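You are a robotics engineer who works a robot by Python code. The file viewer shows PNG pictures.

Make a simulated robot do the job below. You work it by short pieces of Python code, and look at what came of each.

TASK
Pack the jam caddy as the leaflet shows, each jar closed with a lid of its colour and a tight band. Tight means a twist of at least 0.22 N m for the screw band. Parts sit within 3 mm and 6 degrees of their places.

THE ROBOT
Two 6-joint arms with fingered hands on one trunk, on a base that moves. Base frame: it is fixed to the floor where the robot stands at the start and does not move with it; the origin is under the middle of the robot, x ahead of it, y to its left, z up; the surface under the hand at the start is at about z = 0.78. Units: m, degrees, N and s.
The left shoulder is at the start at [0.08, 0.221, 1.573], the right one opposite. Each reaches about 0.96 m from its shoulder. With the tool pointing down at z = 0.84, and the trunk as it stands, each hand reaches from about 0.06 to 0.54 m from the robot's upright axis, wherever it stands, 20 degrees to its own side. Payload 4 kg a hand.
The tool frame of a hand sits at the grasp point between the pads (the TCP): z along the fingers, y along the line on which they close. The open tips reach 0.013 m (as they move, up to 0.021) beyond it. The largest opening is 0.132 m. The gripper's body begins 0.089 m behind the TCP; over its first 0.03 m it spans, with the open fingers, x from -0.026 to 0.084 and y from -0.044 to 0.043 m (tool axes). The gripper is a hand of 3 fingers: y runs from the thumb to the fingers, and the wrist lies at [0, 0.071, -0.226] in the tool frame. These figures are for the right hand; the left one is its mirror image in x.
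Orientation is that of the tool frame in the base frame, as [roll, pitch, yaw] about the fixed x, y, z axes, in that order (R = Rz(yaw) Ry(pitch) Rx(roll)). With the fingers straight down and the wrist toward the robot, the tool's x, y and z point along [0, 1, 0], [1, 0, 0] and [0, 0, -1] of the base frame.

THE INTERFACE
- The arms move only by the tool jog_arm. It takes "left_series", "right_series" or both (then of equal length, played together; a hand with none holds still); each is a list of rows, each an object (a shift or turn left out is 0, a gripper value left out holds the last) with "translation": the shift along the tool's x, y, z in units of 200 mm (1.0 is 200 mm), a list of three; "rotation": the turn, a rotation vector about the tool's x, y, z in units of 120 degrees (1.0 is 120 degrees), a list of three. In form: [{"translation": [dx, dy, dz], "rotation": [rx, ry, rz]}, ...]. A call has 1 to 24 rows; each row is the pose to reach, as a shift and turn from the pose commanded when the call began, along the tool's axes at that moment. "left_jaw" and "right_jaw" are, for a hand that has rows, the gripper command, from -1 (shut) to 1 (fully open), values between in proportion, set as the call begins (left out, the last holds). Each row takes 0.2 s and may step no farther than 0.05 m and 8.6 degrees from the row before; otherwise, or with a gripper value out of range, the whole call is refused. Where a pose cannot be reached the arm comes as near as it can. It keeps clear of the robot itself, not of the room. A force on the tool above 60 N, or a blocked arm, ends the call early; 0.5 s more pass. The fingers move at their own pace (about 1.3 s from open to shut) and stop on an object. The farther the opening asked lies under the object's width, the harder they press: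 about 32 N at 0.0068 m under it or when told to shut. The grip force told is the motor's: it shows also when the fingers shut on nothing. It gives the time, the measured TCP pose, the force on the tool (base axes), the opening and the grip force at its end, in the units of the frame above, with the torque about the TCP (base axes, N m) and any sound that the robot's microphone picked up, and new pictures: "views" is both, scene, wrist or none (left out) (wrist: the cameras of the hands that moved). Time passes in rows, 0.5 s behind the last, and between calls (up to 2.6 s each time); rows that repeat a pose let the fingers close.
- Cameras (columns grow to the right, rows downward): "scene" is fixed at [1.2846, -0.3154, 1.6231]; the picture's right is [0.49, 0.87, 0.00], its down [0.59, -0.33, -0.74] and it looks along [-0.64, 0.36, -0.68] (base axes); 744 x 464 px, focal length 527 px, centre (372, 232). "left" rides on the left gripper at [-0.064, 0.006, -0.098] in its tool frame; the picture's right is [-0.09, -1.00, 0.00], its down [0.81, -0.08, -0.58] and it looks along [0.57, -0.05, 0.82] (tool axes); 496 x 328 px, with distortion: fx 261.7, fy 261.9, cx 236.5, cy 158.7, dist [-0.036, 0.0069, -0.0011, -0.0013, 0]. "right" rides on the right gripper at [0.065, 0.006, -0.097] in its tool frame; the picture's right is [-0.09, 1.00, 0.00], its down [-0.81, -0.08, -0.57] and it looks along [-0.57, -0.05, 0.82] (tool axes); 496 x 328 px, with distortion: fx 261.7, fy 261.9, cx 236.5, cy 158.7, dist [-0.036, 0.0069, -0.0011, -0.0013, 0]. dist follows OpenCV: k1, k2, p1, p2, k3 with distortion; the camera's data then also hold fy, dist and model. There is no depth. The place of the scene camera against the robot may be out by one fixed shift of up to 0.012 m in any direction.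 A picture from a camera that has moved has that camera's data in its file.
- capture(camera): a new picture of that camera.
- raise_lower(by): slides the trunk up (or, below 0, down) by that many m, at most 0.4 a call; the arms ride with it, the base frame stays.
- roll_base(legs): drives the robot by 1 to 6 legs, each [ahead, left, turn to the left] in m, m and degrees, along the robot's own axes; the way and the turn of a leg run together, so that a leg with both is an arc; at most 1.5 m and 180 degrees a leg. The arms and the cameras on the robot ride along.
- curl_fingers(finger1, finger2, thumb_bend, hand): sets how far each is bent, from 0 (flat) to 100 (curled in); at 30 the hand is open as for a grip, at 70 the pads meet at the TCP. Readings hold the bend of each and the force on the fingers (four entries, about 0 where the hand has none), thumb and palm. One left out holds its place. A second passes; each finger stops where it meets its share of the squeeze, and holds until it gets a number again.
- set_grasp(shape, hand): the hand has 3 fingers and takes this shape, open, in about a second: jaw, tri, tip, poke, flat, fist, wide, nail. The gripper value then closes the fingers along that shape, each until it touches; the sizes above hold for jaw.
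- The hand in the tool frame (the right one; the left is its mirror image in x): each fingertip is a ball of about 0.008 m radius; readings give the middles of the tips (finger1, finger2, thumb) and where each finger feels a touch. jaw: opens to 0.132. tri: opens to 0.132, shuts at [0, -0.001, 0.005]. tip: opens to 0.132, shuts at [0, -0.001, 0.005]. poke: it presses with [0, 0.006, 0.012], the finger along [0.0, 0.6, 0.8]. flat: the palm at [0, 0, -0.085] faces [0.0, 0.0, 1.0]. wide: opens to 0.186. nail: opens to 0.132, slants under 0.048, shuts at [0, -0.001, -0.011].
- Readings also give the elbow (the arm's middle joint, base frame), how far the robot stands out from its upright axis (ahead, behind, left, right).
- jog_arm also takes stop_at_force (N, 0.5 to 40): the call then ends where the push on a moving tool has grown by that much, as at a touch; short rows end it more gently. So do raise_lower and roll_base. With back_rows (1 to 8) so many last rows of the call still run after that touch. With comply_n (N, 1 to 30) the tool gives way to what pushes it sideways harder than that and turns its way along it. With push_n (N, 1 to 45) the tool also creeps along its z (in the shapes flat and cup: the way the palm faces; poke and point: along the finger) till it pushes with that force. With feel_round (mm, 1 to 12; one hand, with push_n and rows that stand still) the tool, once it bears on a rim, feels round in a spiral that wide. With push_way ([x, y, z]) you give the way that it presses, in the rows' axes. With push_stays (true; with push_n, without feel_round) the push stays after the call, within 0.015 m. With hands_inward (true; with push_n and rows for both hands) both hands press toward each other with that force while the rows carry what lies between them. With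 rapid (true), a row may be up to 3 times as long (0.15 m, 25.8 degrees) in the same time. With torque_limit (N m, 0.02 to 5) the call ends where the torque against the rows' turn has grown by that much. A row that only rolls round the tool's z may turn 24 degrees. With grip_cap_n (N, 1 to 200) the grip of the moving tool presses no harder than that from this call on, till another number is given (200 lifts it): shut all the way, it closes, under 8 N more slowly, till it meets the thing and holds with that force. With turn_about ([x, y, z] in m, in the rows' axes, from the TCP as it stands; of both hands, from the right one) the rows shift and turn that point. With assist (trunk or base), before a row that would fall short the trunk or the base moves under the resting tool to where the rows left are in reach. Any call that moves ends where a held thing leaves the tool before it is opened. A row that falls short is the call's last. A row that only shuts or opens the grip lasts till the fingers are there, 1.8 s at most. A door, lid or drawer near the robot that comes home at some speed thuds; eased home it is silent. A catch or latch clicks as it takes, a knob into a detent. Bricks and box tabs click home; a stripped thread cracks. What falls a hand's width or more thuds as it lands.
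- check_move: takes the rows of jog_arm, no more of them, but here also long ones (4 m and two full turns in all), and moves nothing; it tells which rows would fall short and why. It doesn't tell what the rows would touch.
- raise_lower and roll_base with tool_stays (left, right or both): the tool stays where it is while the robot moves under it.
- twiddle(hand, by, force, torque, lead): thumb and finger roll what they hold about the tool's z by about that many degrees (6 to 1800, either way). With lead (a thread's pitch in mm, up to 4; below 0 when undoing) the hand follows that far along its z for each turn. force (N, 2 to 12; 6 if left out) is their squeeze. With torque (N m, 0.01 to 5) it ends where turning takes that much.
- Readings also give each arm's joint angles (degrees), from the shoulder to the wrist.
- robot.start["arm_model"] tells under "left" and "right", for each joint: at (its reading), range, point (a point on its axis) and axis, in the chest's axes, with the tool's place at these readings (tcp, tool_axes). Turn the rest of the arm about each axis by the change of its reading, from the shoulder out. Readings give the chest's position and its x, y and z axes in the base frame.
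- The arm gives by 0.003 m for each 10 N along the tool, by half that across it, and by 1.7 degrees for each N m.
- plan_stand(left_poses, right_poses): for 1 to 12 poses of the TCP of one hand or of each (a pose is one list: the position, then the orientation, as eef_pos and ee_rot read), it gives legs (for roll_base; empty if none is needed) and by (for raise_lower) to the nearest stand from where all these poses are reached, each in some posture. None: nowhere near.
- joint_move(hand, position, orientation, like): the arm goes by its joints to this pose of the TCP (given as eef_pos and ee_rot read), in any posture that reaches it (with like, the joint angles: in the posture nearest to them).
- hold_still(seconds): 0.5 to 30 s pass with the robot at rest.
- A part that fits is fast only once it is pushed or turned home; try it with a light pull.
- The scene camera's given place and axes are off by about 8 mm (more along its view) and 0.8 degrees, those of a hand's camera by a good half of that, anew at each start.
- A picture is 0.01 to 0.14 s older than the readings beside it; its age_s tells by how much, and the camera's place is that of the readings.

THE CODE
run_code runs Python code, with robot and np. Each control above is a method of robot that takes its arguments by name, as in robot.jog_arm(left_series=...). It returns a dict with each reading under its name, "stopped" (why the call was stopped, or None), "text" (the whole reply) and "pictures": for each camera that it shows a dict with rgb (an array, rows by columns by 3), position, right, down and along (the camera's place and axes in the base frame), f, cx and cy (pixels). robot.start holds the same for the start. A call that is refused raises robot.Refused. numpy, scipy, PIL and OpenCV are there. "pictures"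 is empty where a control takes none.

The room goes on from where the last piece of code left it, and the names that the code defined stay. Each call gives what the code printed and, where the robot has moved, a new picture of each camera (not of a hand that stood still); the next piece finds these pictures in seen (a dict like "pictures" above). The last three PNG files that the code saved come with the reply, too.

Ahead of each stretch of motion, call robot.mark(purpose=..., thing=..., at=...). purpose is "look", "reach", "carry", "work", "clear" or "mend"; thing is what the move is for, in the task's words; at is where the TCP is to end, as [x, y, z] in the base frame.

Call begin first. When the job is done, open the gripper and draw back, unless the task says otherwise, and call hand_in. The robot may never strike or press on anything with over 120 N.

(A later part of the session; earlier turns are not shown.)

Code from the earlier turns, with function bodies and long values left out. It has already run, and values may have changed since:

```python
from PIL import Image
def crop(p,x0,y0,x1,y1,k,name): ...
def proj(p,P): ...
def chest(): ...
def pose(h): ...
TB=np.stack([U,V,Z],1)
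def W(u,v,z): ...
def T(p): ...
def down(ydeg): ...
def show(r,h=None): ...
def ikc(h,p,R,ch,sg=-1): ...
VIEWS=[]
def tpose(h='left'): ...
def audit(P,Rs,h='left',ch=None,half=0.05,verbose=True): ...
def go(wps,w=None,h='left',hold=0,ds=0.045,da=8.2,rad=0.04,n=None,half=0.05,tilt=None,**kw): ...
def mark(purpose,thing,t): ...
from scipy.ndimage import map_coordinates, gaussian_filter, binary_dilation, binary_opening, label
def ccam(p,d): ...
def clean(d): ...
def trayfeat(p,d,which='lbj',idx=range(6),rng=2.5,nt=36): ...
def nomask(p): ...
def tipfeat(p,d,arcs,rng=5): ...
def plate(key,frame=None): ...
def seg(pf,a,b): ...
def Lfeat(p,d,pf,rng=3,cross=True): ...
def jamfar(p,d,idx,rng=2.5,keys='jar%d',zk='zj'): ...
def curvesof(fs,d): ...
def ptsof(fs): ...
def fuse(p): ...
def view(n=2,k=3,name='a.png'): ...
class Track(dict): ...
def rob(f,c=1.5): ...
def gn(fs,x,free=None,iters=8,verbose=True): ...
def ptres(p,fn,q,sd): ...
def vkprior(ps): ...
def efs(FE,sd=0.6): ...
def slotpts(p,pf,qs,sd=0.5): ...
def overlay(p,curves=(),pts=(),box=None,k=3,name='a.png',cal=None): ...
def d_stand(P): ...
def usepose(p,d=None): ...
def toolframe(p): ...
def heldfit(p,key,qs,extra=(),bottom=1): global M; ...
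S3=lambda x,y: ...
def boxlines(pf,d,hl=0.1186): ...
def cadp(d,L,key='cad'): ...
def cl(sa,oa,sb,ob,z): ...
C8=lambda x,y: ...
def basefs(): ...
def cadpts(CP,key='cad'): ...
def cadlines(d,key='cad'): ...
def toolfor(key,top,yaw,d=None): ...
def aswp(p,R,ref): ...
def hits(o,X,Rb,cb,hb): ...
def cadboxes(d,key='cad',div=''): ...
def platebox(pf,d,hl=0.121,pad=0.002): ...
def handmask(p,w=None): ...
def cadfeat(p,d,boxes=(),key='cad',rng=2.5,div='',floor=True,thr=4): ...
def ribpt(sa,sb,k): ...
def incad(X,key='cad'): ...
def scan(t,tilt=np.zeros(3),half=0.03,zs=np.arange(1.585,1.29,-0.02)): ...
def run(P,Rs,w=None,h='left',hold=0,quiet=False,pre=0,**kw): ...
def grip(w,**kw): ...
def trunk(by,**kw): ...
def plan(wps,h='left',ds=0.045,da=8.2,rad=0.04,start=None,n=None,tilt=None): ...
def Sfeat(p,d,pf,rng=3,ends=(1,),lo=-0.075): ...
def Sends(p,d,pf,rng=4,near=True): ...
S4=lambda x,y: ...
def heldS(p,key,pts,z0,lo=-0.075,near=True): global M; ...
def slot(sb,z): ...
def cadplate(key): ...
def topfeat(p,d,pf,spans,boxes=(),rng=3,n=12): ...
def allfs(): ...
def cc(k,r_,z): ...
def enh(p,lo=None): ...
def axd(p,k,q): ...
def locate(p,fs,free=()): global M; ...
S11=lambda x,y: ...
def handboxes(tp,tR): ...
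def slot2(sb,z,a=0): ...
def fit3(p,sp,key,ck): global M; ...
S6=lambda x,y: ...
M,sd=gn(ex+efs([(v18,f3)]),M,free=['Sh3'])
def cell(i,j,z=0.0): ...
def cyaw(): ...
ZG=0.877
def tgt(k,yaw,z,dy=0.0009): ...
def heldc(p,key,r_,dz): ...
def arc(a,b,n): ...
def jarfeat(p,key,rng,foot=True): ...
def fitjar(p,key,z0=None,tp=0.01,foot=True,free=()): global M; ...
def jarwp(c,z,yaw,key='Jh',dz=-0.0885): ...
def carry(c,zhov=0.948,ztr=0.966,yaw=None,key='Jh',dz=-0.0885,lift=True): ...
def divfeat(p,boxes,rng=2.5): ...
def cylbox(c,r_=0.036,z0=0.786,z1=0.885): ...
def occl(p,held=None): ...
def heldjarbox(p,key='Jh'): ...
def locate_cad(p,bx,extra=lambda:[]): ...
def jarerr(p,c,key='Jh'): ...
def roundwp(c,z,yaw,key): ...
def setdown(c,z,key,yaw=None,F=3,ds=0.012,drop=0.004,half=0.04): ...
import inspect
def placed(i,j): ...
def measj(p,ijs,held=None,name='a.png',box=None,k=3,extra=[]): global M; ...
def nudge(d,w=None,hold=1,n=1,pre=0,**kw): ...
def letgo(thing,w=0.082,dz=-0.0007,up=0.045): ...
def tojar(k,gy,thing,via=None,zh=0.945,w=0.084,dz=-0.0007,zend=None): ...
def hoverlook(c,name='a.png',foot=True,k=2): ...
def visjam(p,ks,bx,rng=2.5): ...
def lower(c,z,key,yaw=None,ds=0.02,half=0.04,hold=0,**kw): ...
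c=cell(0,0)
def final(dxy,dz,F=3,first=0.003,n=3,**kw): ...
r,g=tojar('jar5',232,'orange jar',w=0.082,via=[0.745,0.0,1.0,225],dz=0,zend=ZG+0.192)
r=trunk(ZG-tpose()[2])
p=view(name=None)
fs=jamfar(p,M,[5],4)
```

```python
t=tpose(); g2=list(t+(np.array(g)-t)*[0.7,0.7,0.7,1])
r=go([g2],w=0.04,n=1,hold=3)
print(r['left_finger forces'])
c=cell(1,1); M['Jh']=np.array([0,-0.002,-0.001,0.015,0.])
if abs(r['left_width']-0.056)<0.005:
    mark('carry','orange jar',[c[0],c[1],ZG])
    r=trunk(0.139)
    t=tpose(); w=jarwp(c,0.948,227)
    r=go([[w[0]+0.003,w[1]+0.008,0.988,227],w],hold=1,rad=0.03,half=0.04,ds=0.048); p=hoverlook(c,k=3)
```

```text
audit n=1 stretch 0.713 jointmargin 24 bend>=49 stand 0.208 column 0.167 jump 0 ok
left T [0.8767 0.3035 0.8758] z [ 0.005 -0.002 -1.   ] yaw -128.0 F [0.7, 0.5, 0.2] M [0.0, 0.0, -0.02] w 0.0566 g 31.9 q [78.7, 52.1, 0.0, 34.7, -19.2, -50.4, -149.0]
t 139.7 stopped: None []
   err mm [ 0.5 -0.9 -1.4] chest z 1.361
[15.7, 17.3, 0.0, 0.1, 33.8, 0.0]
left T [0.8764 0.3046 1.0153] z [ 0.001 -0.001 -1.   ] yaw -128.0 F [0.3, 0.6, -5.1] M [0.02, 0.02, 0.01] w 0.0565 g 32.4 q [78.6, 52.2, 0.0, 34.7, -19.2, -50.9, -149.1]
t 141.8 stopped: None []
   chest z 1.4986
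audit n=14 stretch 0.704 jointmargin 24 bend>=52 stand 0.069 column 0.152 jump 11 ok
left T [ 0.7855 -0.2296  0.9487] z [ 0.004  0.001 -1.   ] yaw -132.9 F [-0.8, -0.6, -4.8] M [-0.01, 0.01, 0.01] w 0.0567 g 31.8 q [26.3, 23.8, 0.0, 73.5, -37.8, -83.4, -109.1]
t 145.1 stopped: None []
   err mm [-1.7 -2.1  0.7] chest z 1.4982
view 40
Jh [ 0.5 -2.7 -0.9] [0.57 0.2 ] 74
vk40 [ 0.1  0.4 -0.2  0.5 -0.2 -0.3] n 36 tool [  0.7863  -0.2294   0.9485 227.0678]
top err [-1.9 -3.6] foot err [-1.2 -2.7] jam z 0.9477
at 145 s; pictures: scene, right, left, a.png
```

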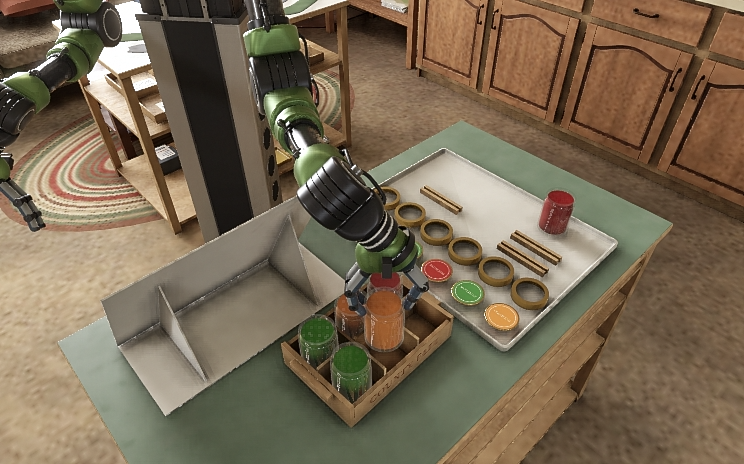

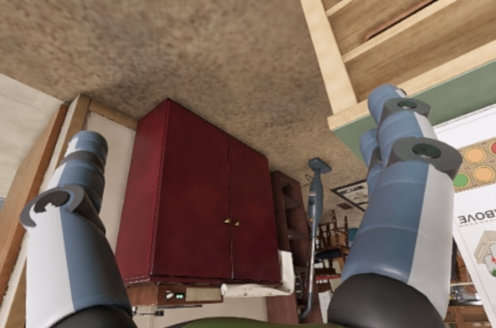

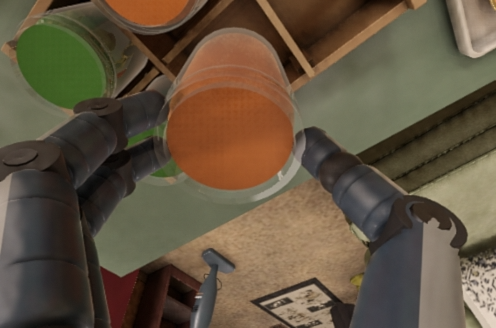

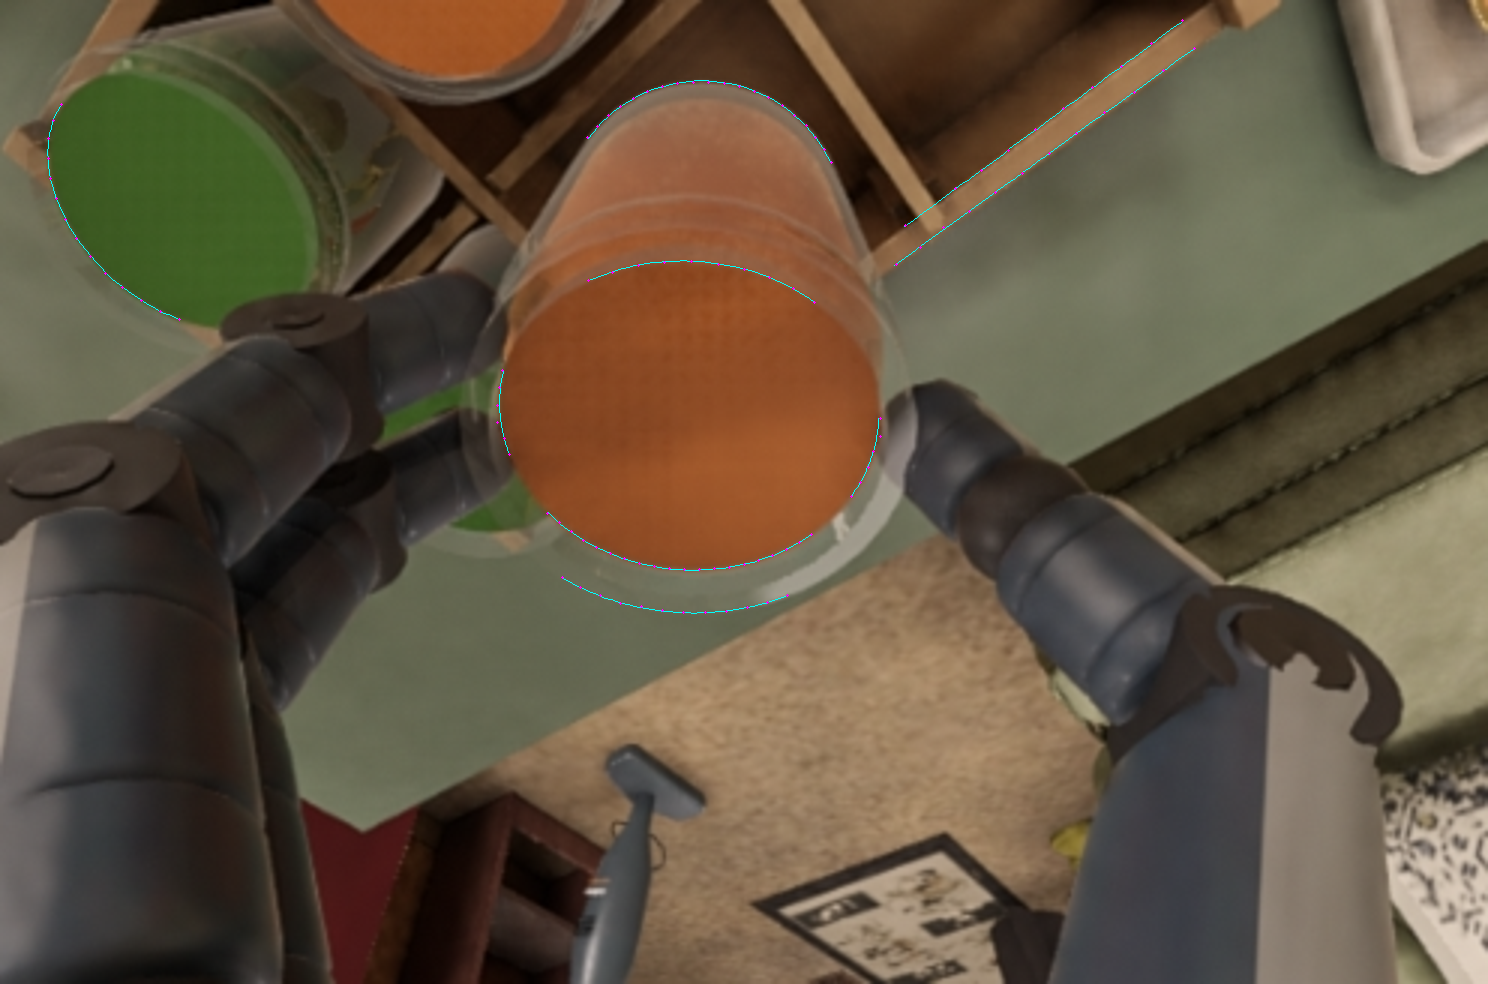

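```python
M['J02']=cell(0,2)[:2]+[-0.0005,-0.0005]; M['J01']=cell(0,1)[:2]+[-0.0004,0.0004]; M['J00']=cell(0,0)[:2]+[0.0002,0.0003]
r=lower(c+[0.0003,0.0003,0],0.884,'Jh',ds=0.016); p=hoverlook(c,name='a.png')
```

```text
audit n=7 stretch 0.661 jointmargin 33 bend>=74 stand 0.049 column 0.154 jump 3 ok
left T [ 0.7884 -0.2256  0.8852] z [-0.011 -0.012 -1.   ] yaw -132.9 F [1.1, 0.6, -3.4] M [0.03, 0.0, -0.01] w 0.0567 g 31.4 q [27.3, 25.1, 0.0, 61.1, -38.0, -74.3, -103.3]
t 147.0 stopped: None []
   err mm [-0.2 -0.1  0.4] chest z 1.4982
view 41
Jh [ 0.5 -2.7 -0.8] [0.57 0.19] 72
vk41 [-0.2  0.1 -0.3 -0.   0.1  0.1] n 32 tool [  0.7891  -0.2254   0.8849 227.0623]
top err [0.8 0.4] foot err [0.2 0.1] jam z 0.8841
at 147 s; pictures: scene, left, a.png
```

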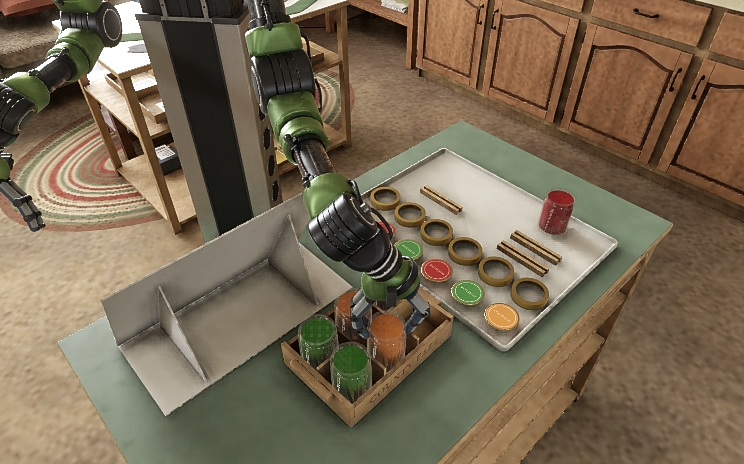

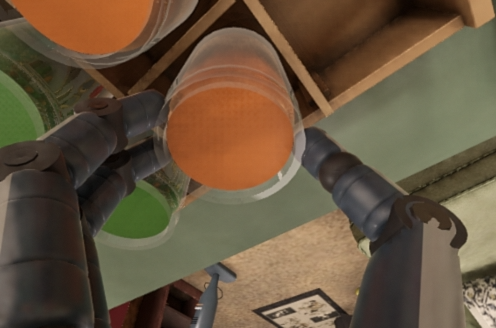

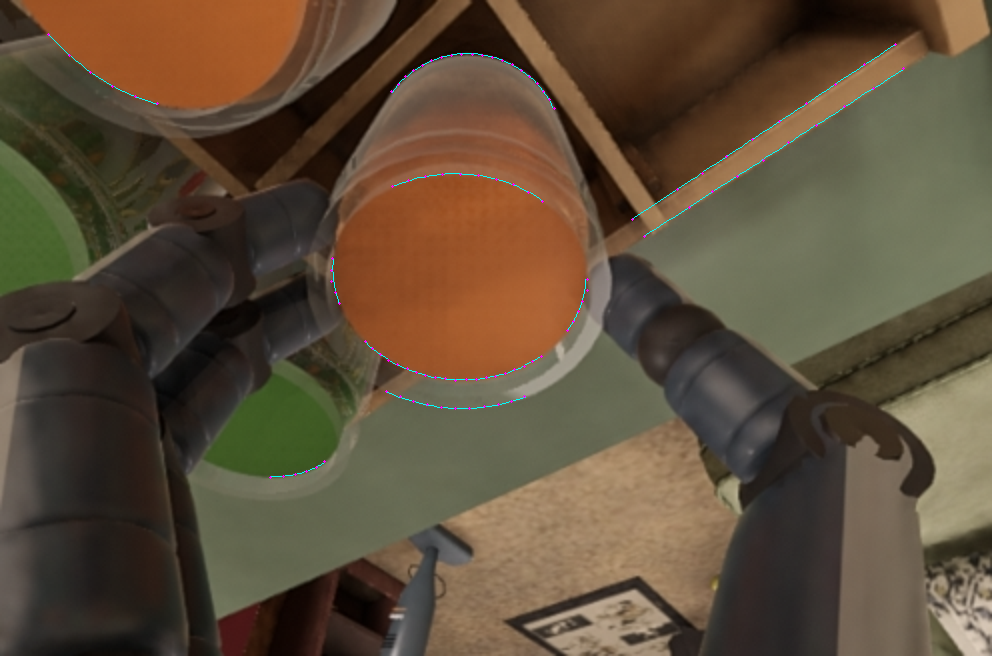

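```python
r=final([0,0],-0.0135); p=hoverlook(c,name=None); o=jarerr(p,c)
if np.hypot(*(o[1][:2]-c[:2]))<0.0013 and r['stopped']:
    placed(1,1); M['J11']=o[1][:2].copy()
    r,g=tojar('jar4',230,'red jar',w=0.08,dz=0)
    p=view(name=None); handmask(p)
    fs=jamfar(p,M,[4],4); print([len(e[0]) for f,e in fs]); overlay(p,curvesof(fs,M),ptsof(fs),name='b.png',k=2); locate(p,fs); print(g)
```

```text
left T [ 0.7888 -0.2256  0.8764] z [-0.011 -0.012 -1.   ] yaw -132.9 F [0.4, 0.2, -3.1] M [0.01, -0.01, -0.01] w 0.0567 g 31.9 q [27.2, 25.4, 0.0, 59.0, -38.3, -73.0, -102.1]
t 148.4 stopped: stopped in row 3 (left hand): the force on the tool changed by as much as was asked; the commanded pose now lies on the row's line, as far along as the tool got []
   err mm [-0.2 -0.2  5. ] chest z 1.4981
view 42
Jh [ 0.5 -2.6 -0.7] [0.54 0.3 ] 73
vk42 [ 0.2 -0.4  0.2 -0.2  0.1  0.3] n 32 tool [  0.789   -0.2258   0.876  227.1273]
top err [ 0.7 -0. ] foot err [-0.1 -0. ] jam z 0.8753
top err [ 0.7 -0. ] foot err [-0.1 -0. ] jam z 0.8753
audit n=16 stretch 0.711 jointmargin 17 bend>=36 stand 0.050 column 0.145 jump 12 ok
left T [0.7937 0.3062 0.8747] z [ 0.001  0.001 -1.   ] yaw -130.3 F [0.2, -0.5, -0.8] M [-0.05, 0.0, 0.0] w 0.079 g 0.1 q [82.9, 40.5, 0.0, 32.7, -18.7, -35.8, -151.5]
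t 153.3 stopped: None []
   err mm [ 1.4  2.7 -2.3] chest z 1.4978
view 43
[17]
rms 1.15 n 23 it 5
vk43 [-0.5 -1.3 -0.1 -0.1  0.  -0. ] tool [  0.7933   0.3051   0.8747 229.6905]
[np.float64(0.7922880591757085), np.float64(0.303459140425583), 0.877, 230]
at 153 s; pictures: scene, left, b.png
```

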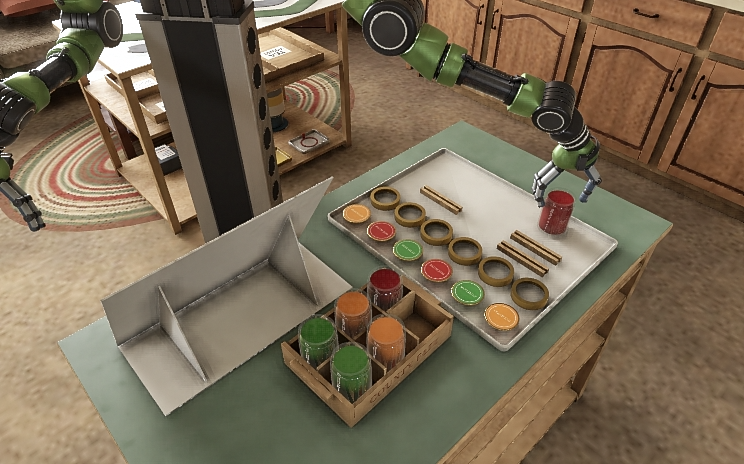

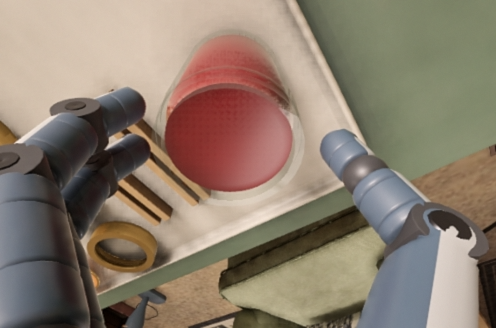

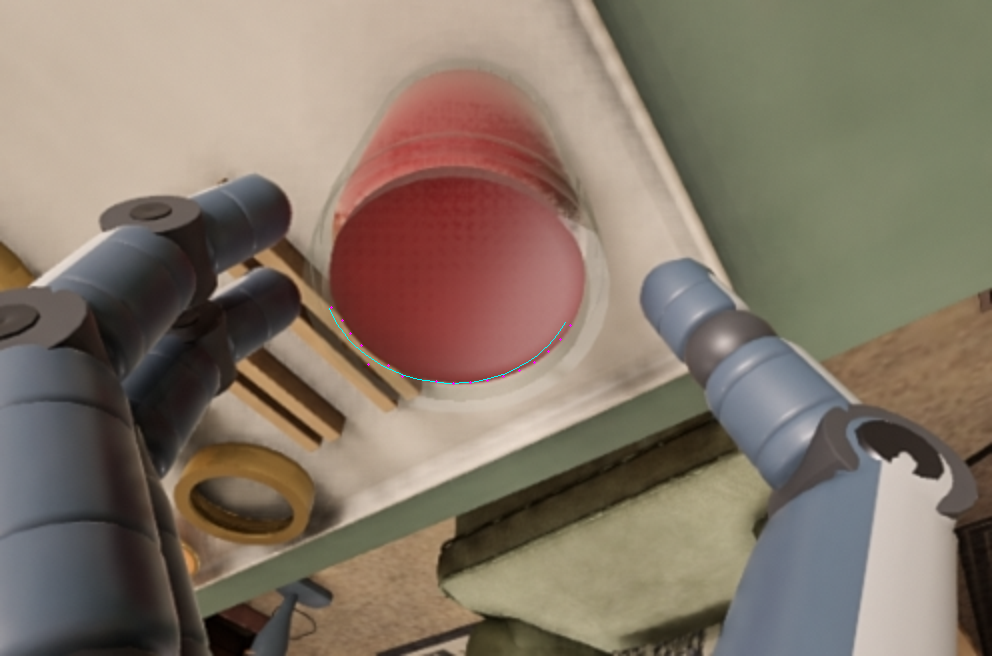

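```python
t=tpose(); g2=list(t+(np.array(g)-t)*[0.7,0.7,0.7,1])
r=go([g2],w=0.04,n=1,hold=3)
print(r['left_finger forces'])
c=cell(1,0); M['Jh']=np.array([0,-0.002,-0.001,0.015,0.])
if abs(r['left_width']-0.056)<0.005:
    mark('carry','red jar',[c[0],c[1],ZG])
    t=tpose(); w=jarwp(c+[0.001,0.001,0],0.948,227)
    r=go([[t[0],t[1],0.945,t[3]],[t[0],0.19,0.966,229],[w[0]+0.002,w[1]+0.02,0.966,227],w],hold=1,rad=0.035,half=0.04,ds=0.048); p=hoverlook(c,k=3)
```

```text
audit n=1 stretch 0.711 jointmargin 22 bend>=36 stand 0.237 column 0.156 jump 0 ok
left T [0.7925 0.3046 0.8766] z [-0.001 -0.001 -1.   ] yaw -129.8 F [-0.5, -1.2, -0.7] M [0.02, 0.0, -0.01] w 0.0565 g 32.1 q [82.7, 39.7, 0.0, 34.5, -18.9, -37.0, -151.0]
t 155.0 stopped: None []
   err mm [-0.1  0.7  0.3] chest z 1.4985
[16.2, 16.7, 0.1, 0.0, 32.9, 0.0]
audit n=13 stretch 0.704 jointmargin 17 bend>=39 stand 0.064 column 0.145 jump 13 ok
left T [ 0.7843 -0.1441  0.9495] z [-0.     0.005 -1.   ] yaw -133.2 F [0.7, 0.0, -4.5] M [0.01, -0.01, -0.01] w 0.0561 g 31.8 q [35.2, 18.7, 0.0, 81.1, -35.3, -80.1, -118.2]
t 158.5 stopped: None []
   err mm [-0.8 -0.3  1.5] chest z 1.4978
view 44
Jh [ 0.3 -3.  -0.6] [ 1.09 -0.31] 73
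vk44 [ 0.  -0.1 -0.  -0.3 -0.1 -0.2] n 38 tool [  0.7846  -0.1438   0.9486 226.8337]
top err [-1.  -0.9] foot err [0.5 0.4] jam z 0.948
at 159 s; pictures: scene, left, a.png
```

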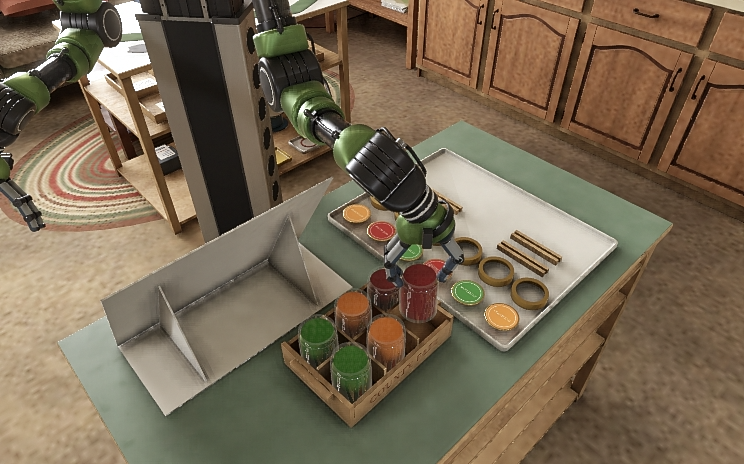

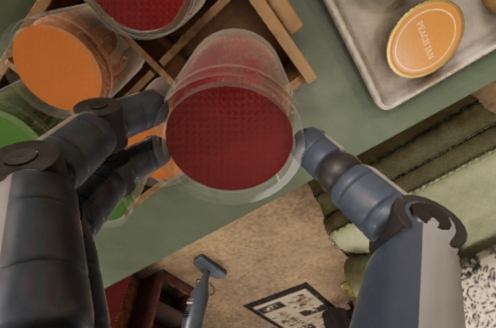

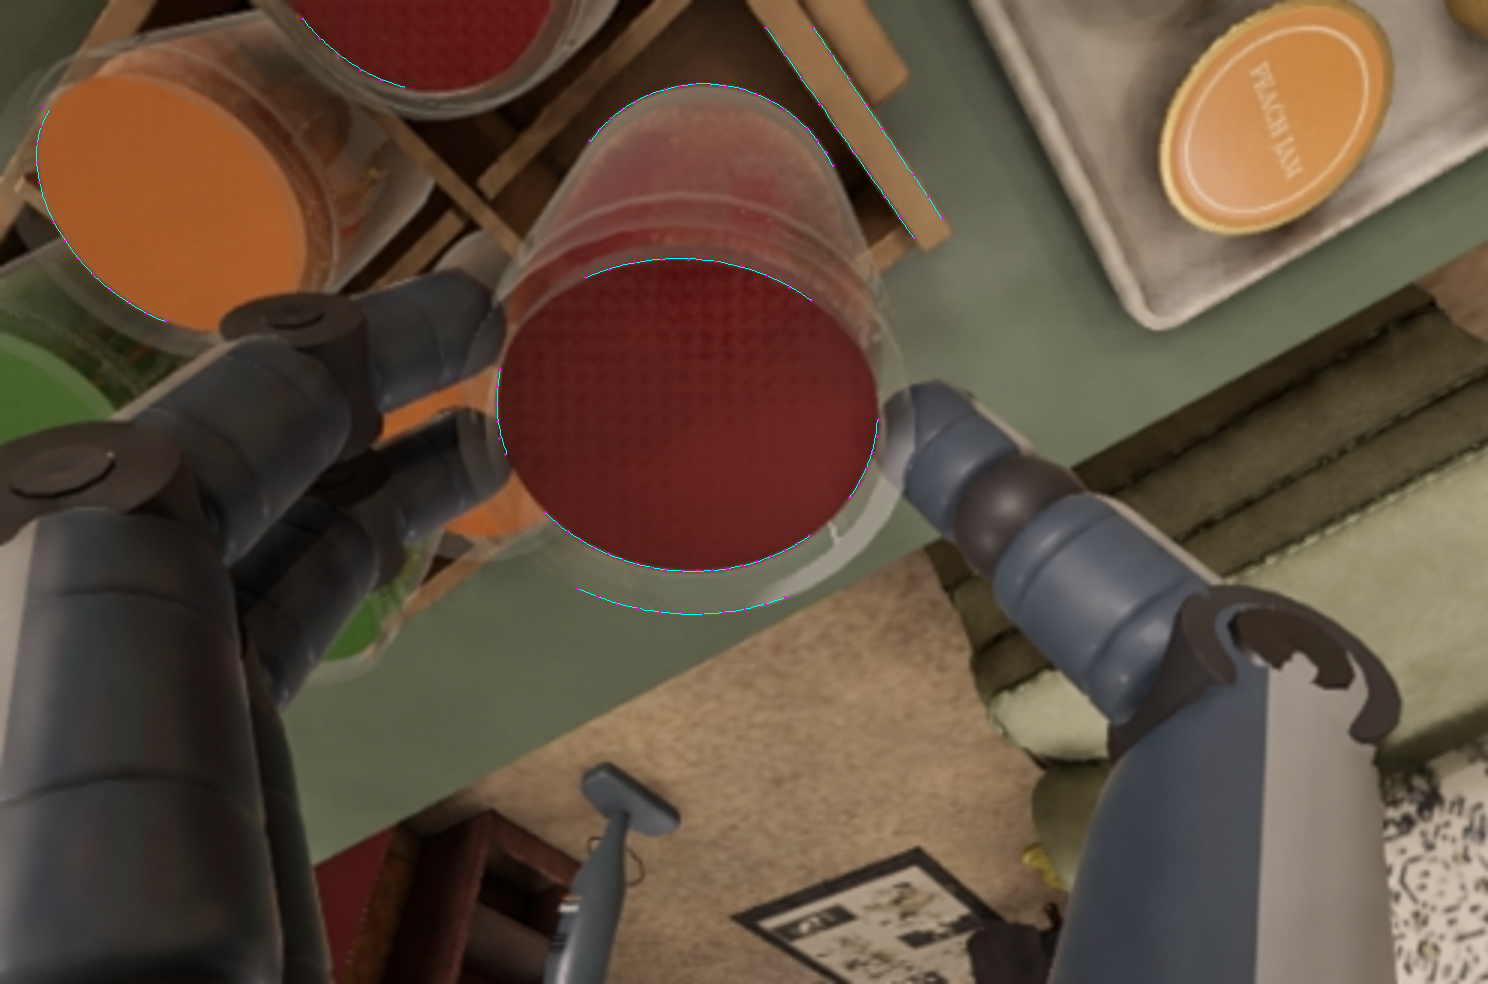

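```python
r=lower(c+[0.0003,0.0003,0],0.884,'Jh',ds=0.018); p=hoverlook(c,name=None); o=jarerr(p,c); e=o[1][:2]-c[:2]
if np.hypot(*e)<0.003:
    r=final(-0.8*e*(np.hypot(*e)>0.0006),-0.0135); p=hoverlook(c,name='a.png'); o=jarerr(p,c)
```

```text
audit n=7 stretch 0.639 jointmargin 36 bend>=71 stand 0.041 column 0.149 jump 3 ok
left T [ 0.7865 -0.1424  0.8856] z [-0.013 -0.009 -1.   ] yaw -133.2 F [-0.4, 0.3, -4.4] M [0.0, -0.02, -0.01] w 0.0561 g 32.0 q [35.7, 19.9, 0.0, 68.9, -35.8, -71.5, -112.4]
t 160.3 stopped: None []
   err mm [0.6 0.2 1.1] chest z 1.4978
view 45
Jh [ 0.3 -3.  -0.6] [ 1.01 -0.32] 73
vk45 [ 0.5 -0.4  0.6 -0.3 -0.1  0.3] n 14 tool [  0.7871  -0.1433   0.8857 226.8042]
top err [ 1.5 -0.3] foot err [ 1.7 -0.2] jam z 0.8852
top err [ 1.5 -0.3] foot err [ 1.7 -0.2] jam z 0.8852
left T [ 0.786  -0.1438  0.8745] z [-0.013 -0.009 -1.   ] yaw -133.2 F [-0.2, 0.4, -3.2] M [-0.01, -0.01, 0.0] w 0.0561 g 31.8 q [35.6, 20.0, 0.0, 67.3, -36.1, -70.2, -111.3]
t 161.7 stopped: stopped in row 3 (left hand): the force on the tool changed by as much as was asked; the commanded pose now lies on the row's line, as far along as the tool got []
   err mm [ 0.2 -0.7  2.3] chest z 1.4977
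view 46
Jh [ 0.2 -2.8 -0.5] [ 0.89 -0.17] 74
vk46 [ 0. -0. -0. -0. -0. -0.] n 0 tool [  0.7855  -0.1433   0.8743 226.7858]
top err [-0.  -0.2] foot err [-0.2 -0.1] jam z 0.8739
top err [-0.  -0.2] foot err [-0.2 -0.1] jam z 0.8739
at 162 s; pictures: scene, left, a.png
```

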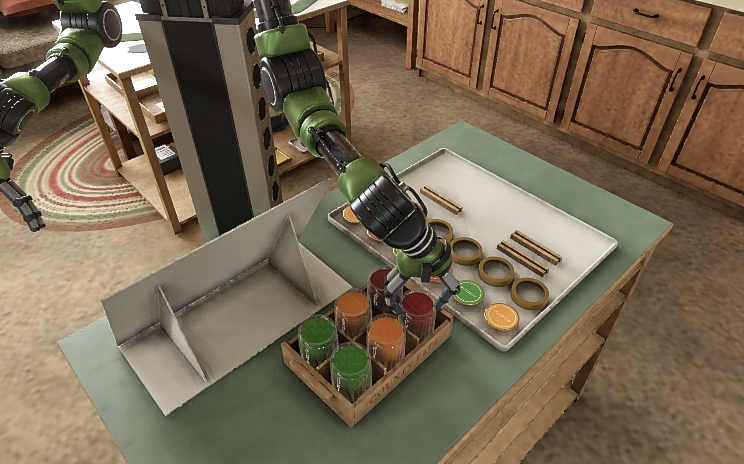

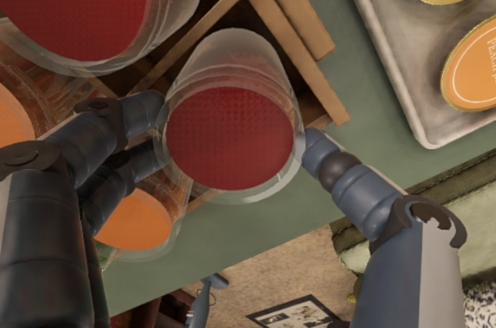

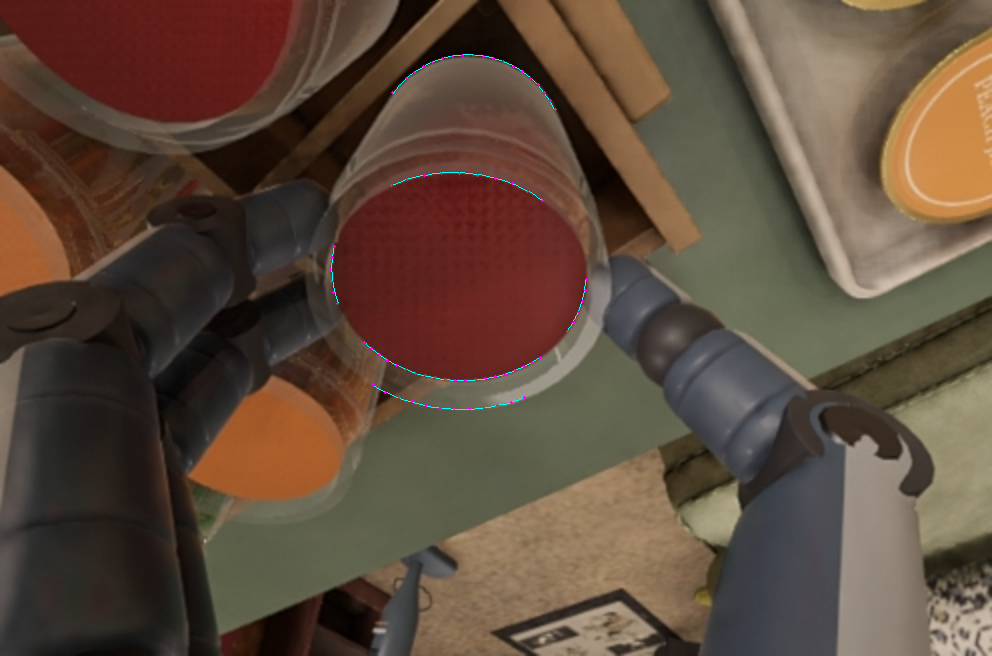

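```python
placed(1,0); M['J10']=o[1][:2].copy()
for i,q in enumerate(VIEWS):
    c_=ccam(q,dict(M)); s=''
    for k in range(6):
        X=W(*M['lid%d'%k],0.8024); d=X-c_['position']
        if d@c_['along']>0.02:
            uv=proj(c_,X[None])[0]
            if 10<uv[0]<486 and 10<uv[1]<318: s+=' L%d(%d,%d,d%.2f)'%(k,uv[0],uv[1],np.linalg.norm(d))
    if s: print(i,T(c_['position']).round(2),s)
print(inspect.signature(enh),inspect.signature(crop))
crop(VIEWS[44],320,0,496,120,8,'a.png'); crop(VIEWS[35],330,0,496,150,7,'b.png')
for k in range(6):
    print('lid',k)
    for y in (195,205,215,225,235): print(' ',y,scan(tgt('lid%d'%k,y,0.806),half=0.048), ikc('left',W(*tgt('lid%d'%k,y,0.806)[:3]),down(y),chest())[0].round(0))
```

```text
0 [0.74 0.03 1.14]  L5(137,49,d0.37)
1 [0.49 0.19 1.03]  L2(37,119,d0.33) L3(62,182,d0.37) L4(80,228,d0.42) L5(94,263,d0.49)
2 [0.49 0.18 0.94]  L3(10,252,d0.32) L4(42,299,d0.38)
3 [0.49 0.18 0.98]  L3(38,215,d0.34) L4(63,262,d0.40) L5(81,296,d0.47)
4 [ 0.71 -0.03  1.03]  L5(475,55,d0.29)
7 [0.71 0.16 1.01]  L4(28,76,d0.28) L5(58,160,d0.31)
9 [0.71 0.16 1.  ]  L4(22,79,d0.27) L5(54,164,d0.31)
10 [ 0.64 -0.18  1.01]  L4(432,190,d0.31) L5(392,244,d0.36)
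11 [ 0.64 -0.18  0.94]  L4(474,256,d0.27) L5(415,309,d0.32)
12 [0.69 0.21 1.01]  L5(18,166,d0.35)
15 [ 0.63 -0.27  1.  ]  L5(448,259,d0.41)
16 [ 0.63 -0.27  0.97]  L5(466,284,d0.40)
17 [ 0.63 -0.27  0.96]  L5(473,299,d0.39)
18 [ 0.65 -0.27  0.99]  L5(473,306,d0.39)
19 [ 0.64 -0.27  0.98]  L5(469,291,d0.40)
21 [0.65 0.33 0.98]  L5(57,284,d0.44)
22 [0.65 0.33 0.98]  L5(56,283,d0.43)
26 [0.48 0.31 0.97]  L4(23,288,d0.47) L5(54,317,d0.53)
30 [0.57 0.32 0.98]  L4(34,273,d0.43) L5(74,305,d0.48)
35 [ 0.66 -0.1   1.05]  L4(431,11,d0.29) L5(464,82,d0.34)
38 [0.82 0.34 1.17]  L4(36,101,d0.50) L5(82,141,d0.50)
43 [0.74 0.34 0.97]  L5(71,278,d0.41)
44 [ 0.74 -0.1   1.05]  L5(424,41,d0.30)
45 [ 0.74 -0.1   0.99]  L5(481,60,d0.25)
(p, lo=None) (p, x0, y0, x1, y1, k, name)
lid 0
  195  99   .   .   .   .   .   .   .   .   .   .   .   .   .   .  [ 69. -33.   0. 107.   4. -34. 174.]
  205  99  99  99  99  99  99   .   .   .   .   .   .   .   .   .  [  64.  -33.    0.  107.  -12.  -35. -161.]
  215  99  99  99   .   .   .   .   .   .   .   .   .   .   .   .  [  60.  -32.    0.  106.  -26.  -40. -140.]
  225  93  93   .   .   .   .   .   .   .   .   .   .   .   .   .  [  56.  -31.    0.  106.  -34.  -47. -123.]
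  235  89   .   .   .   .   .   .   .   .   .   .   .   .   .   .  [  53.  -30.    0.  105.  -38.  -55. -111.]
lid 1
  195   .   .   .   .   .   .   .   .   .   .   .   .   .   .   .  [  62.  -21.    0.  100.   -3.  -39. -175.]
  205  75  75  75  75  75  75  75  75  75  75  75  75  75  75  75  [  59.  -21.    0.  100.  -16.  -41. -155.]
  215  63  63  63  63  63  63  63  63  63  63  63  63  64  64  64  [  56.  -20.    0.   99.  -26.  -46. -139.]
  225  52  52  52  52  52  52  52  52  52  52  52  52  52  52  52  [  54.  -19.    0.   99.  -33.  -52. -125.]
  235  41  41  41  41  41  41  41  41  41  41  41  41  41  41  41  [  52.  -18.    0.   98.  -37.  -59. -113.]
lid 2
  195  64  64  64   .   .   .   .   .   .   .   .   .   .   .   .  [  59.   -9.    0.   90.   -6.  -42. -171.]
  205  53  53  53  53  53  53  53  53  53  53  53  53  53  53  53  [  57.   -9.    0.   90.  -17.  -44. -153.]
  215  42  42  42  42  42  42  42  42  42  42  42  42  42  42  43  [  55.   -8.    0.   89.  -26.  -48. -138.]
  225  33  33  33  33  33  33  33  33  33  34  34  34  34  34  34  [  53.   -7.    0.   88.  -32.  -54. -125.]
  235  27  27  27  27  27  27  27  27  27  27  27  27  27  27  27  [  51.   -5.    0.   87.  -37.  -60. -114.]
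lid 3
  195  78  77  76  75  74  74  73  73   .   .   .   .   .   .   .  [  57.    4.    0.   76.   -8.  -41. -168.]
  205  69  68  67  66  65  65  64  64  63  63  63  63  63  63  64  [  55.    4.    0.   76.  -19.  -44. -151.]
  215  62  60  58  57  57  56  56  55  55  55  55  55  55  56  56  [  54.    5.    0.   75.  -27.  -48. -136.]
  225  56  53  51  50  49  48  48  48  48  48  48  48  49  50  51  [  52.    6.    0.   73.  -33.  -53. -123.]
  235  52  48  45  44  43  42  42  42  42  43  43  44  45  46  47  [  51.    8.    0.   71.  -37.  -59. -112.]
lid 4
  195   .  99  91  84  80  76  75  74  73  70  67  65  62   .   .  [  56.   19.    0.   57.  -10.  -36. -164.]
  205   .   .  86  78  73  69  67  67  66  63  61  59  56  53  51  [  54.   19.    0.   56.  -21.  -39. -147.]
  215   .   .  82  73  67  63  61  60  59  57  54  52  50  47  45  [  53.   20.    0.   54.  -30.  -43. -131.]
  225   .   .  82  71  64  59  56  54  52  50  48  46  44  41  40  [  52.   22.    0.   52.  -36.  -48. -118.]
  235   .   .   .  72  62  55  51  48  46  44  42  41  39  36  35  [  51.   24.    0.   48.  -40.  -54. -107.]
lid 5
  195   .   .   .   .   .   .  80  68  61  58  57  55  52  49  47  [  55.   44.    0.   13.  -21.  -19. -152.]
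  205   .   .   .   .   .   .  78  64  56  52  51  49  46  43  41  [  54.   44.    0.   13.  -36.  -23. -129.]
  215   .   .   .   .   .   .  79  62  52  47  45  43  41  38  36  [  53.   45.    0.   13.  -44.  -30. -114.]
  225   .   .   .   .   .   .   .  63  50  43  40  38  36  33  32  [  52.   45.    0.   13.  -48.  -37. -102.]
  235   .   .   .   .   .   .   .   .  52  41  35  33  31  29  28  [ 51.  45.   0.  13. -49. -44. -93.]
at 162 s; pictures: a.png, b.png
```

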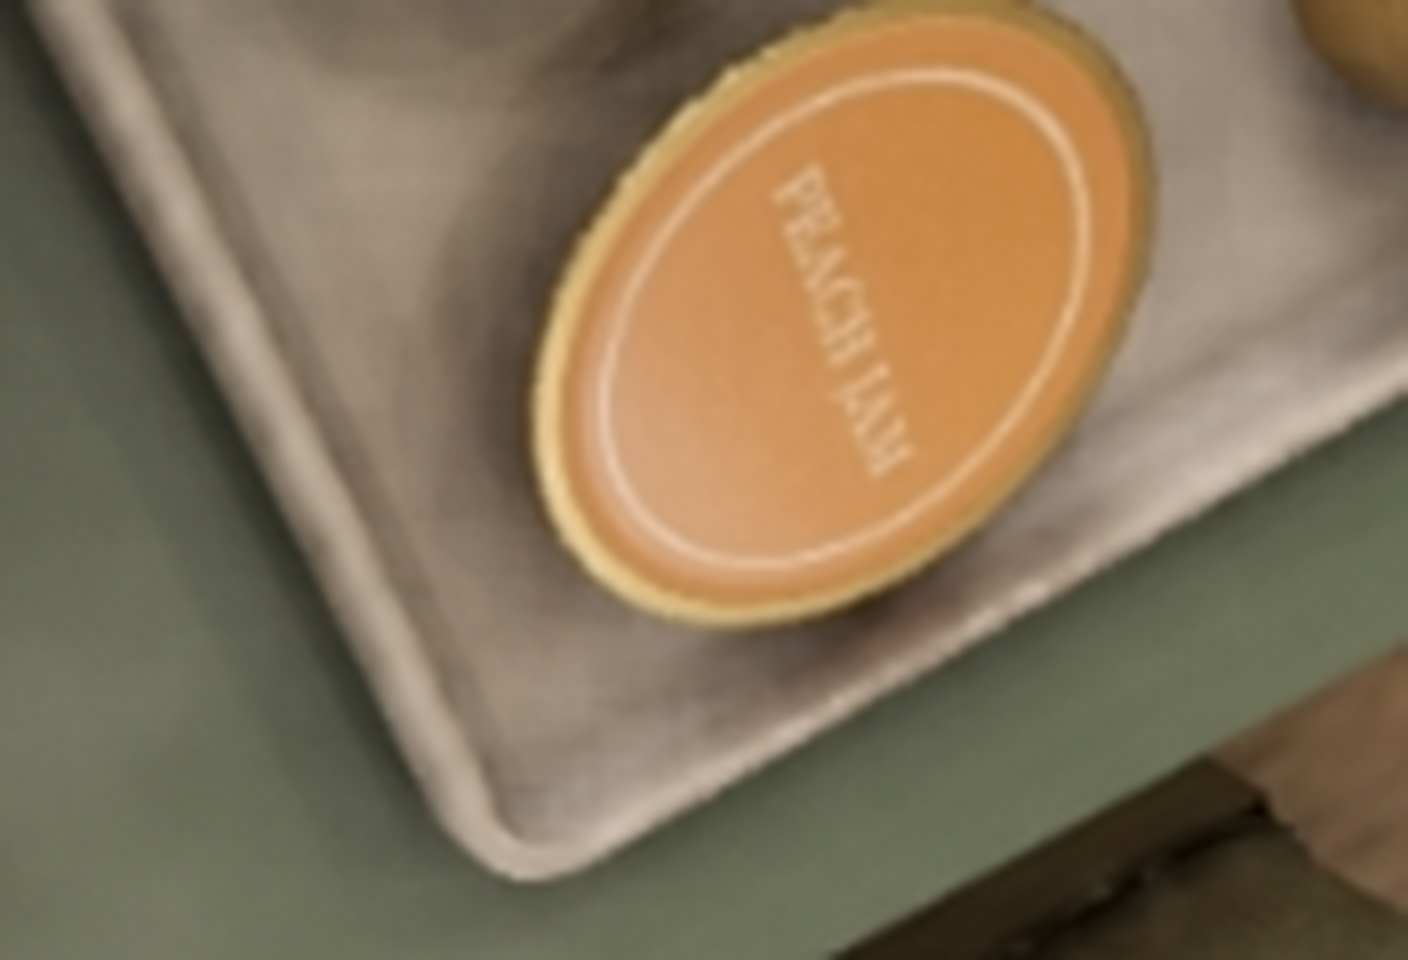

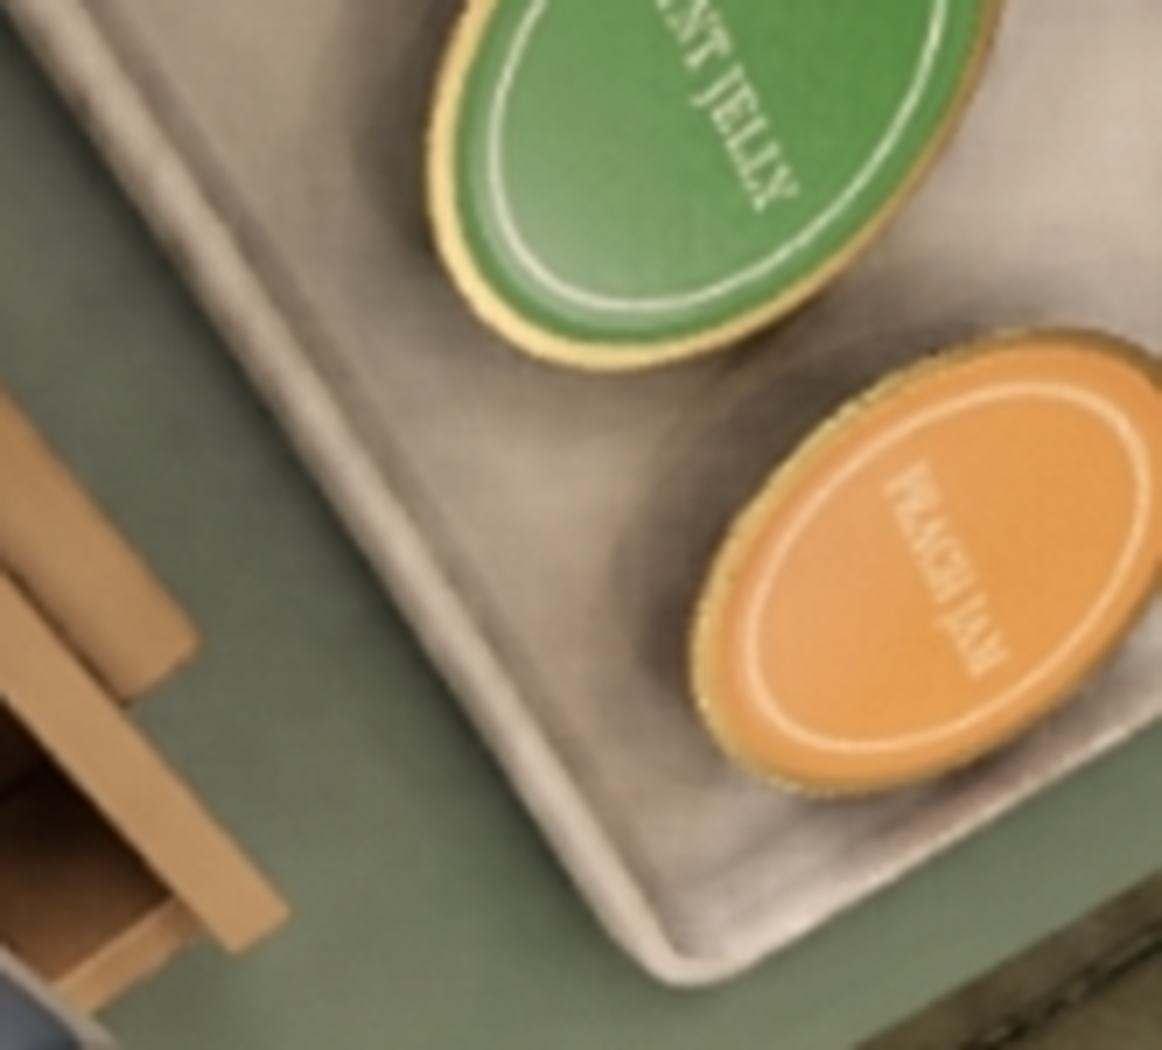

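```python
from scipy.ndimage import map_coordinates
def prof(q,u0,u1,z,vs):
    c_=ccam(q,dict(M)); o=[]
    for u in np.linspace(u0,u1,25):
        X=np.stack([u+0*vs,vs,z+0*vs],1)@TB.T; uv=proj(c_,X)
        if uv[:,0].min()>1 and uv[:,0].max()<494 and uv[:,1].min()>1 and uv[:,1].max()<326: o.append(np.stack([map_coordinates(q['rgb'][...,k].astype(float),[uv[:,1],uv[:,0]],order=1) for k in range(3)],-1))
    return np.median(o,0) if o else None
vs=np.arange(-0.075,-0.030,0.0002); rows=[]
for z in (0.790,0.795,0.800):
    for i in (44,35,46,4,10,11,7,9,1,3,0):
        a=prof(VIEWS[i],0.80,0.89,z,vs)
        if a is None: continue
        gr=a[:,0]-a[:,1]; e=np.gradient(gaussian_filter(gr,3)); k=e.argmax()
        print(z,i,T(VIEWS[i]['position']).round(2),'outer edge v',vs[k].round(4)); rows.append(np.repeat(a[None],12,0)); rows.append(np.zeros((2,len(vs),3)))
    rows.append(np.zeros((10,len(vs),3))+255)
im=np.concatenate(rows).astype(np.uint8); Image.fromarray(im).resize((len(vs)*4,im.shape[0]*2)).save('a.png')
```

```text
0.79 44 [ 0.73 -0.1   1.05] outer edge v -0.0576
0.79 35 [ 0.66 -0.1   1.04] outer edge v -0.0578
0.79 46 [ 0.74 -0.1   0.97] outer edge v -0.0572
0.79 4 [ 0.7  -0.03  1.03] outer edge v -0.0578
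0.79 10 [ 0.64 -0.18  1.01] outer edge v -0.074
0.79 11 [ 0.64 -0.19  0.93] outer edge v -0.0404
0.79 1 [0.49 0.19 1.03] outer edge v -0.0336
0.79 3 [0.49 0.18 0.98] outer edge v -0.066
0.79 0 [0.73 0.03 1.14] outer edge v -0.0344
0.795 44 [ 0.73 -0.1   1.05] outer edge v -0.0588
0.795 35 [ 0.66 -0.1   1.04] outer edge v -0.0588
0.795 46 [ 0.74 -0.1   0.97] outer edge v -0.0584
0.795 4 [ 0.7  -0.03  1.03] outer edge v -0.0576
0.795 10 [ 0.64 -0.18  1.01] outer edge v -0.0368
0.795 11 [ 0.64 -0.19  0.93] outer edge v -0.0416
0.795 1 [0.49 0.19 1.03] outer edge v -0.0332
0.795 3 [0.49 0.18 0.98] outer edge v -0.0674
0.795 0 [0.73 0.03 1.14] outer edge v -0.0334
0.8 44 [ 0.73 -0.1   1.05] outer edge v -0.0598
0.8 35 [ 0.66 -0.1   1.04] outer edge v -0.0596
0.8 46 [ 0.74 -0.1   0.97] outer edge v -0.0596
0.8 4 [ 0.7  -0.03  1.03] outer edge v -0.0572
0.8 10 [ 0.64 -0.18  1.01] outer edge v -0.0308
0.8 11 [ 0.64 -0.19  0.93] outer edge v -0.042
0.8 1 [0.49 0.19 1.03] outer edge v -0.0456
0.8 3 [0.49 0.18 0.98] outer edge v -0.0642
0.8 0 [0.73 0.03 1.14] outer edge v -0.0336
at 162 s; pictures: a.png
```

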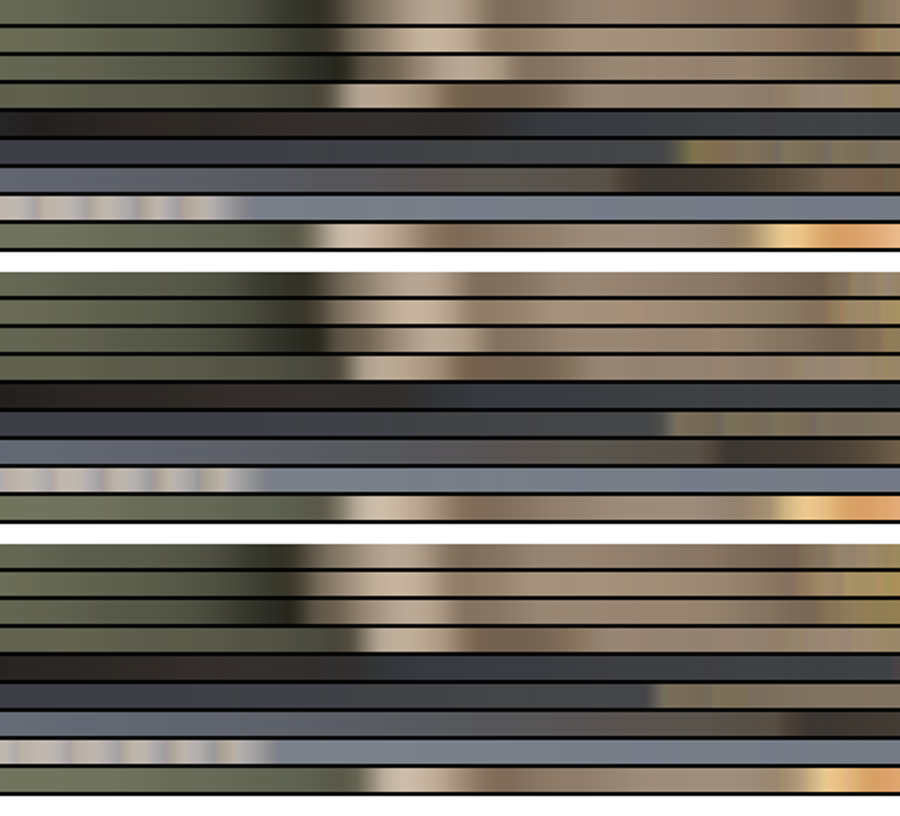

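```python
ZL=0.8065
def tolid(k,gy,thing,w=0.076,zend=None,dz=0,zup=0.922,npre=2,dy=0.0008):
    t=tpose(); g=tgt(k,gy,ZL,dy=dy); e=g if zend is None else [g[0],g[1],zend,gy]
    mark('reach',thing,g); d=np.array(t[:2])-g[:2]; d/=np.linalg.norm(d)
    wps=[[t[0],t[1],zup+0.008,t[3]],[g[0]+d[0]*0.012,g[1]+d[1]*0.012,max(zup-0.004,e[2]),gy]]+([[g[0],g[1],0.85,gy]] if e[2]<0.84 else [])+[e]
    P,Rs=plan(wps,ds=0.042,rad=0.03); assert audit(P,Rs,half=0.048)
    p0,R0=pose('left'); P=np.r_[[p0+[0,0,dz]]*npre,P]; Rs=np.r_[[R0]*npre,Rs]
    return run(P,Rs,w=w,hold=1),g
r,g=tolid('lid3',220,'red lid')
p=view(name='a.png',k=3); handmask(p)
fs=trayfeat(p,M,'lb',range(6),3); print([len(e[0]) for f,e in fs]); locate(p,fs); print(g); overlay(p,curvesof(fs,M),ptsof(fs),name='b.png',k=2)
```

```text
audit n=10 stretch 0.638 jointmargin 35 bend>=50 stand 0.040 column 0.128 jump 8 ok
left T [ 0.707  -0.0001  0.8069] z [-0.003 -0.002 -1.   ] yaw -139.9 F [0.6, 0.8, 0.0] M [-0.02, 0.0, 0.0] w 0.0774 g 0.0 q [53.1, 5.2, 0.0, 75.2, -30.0, -50.9, -129.7]
t 165.5 stopped: None []
   err mm [-1.1  1.3  0.4] chest z 1.4973
view 47
[15, 36, 8, 20, 13]
rms 0.68 n 98 it 4
vk47 [ 0.6 -0.4  1.1 -0.8 -1.  -0.1] tool [  0.708   -0.001    0.8075 220.1112]
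[np.float64(0.7080414831949581), np.float64(-0.0014679115494185381), 0.8065, 220]
at 165 s; pictures: scene, left, a.png, b.png
```

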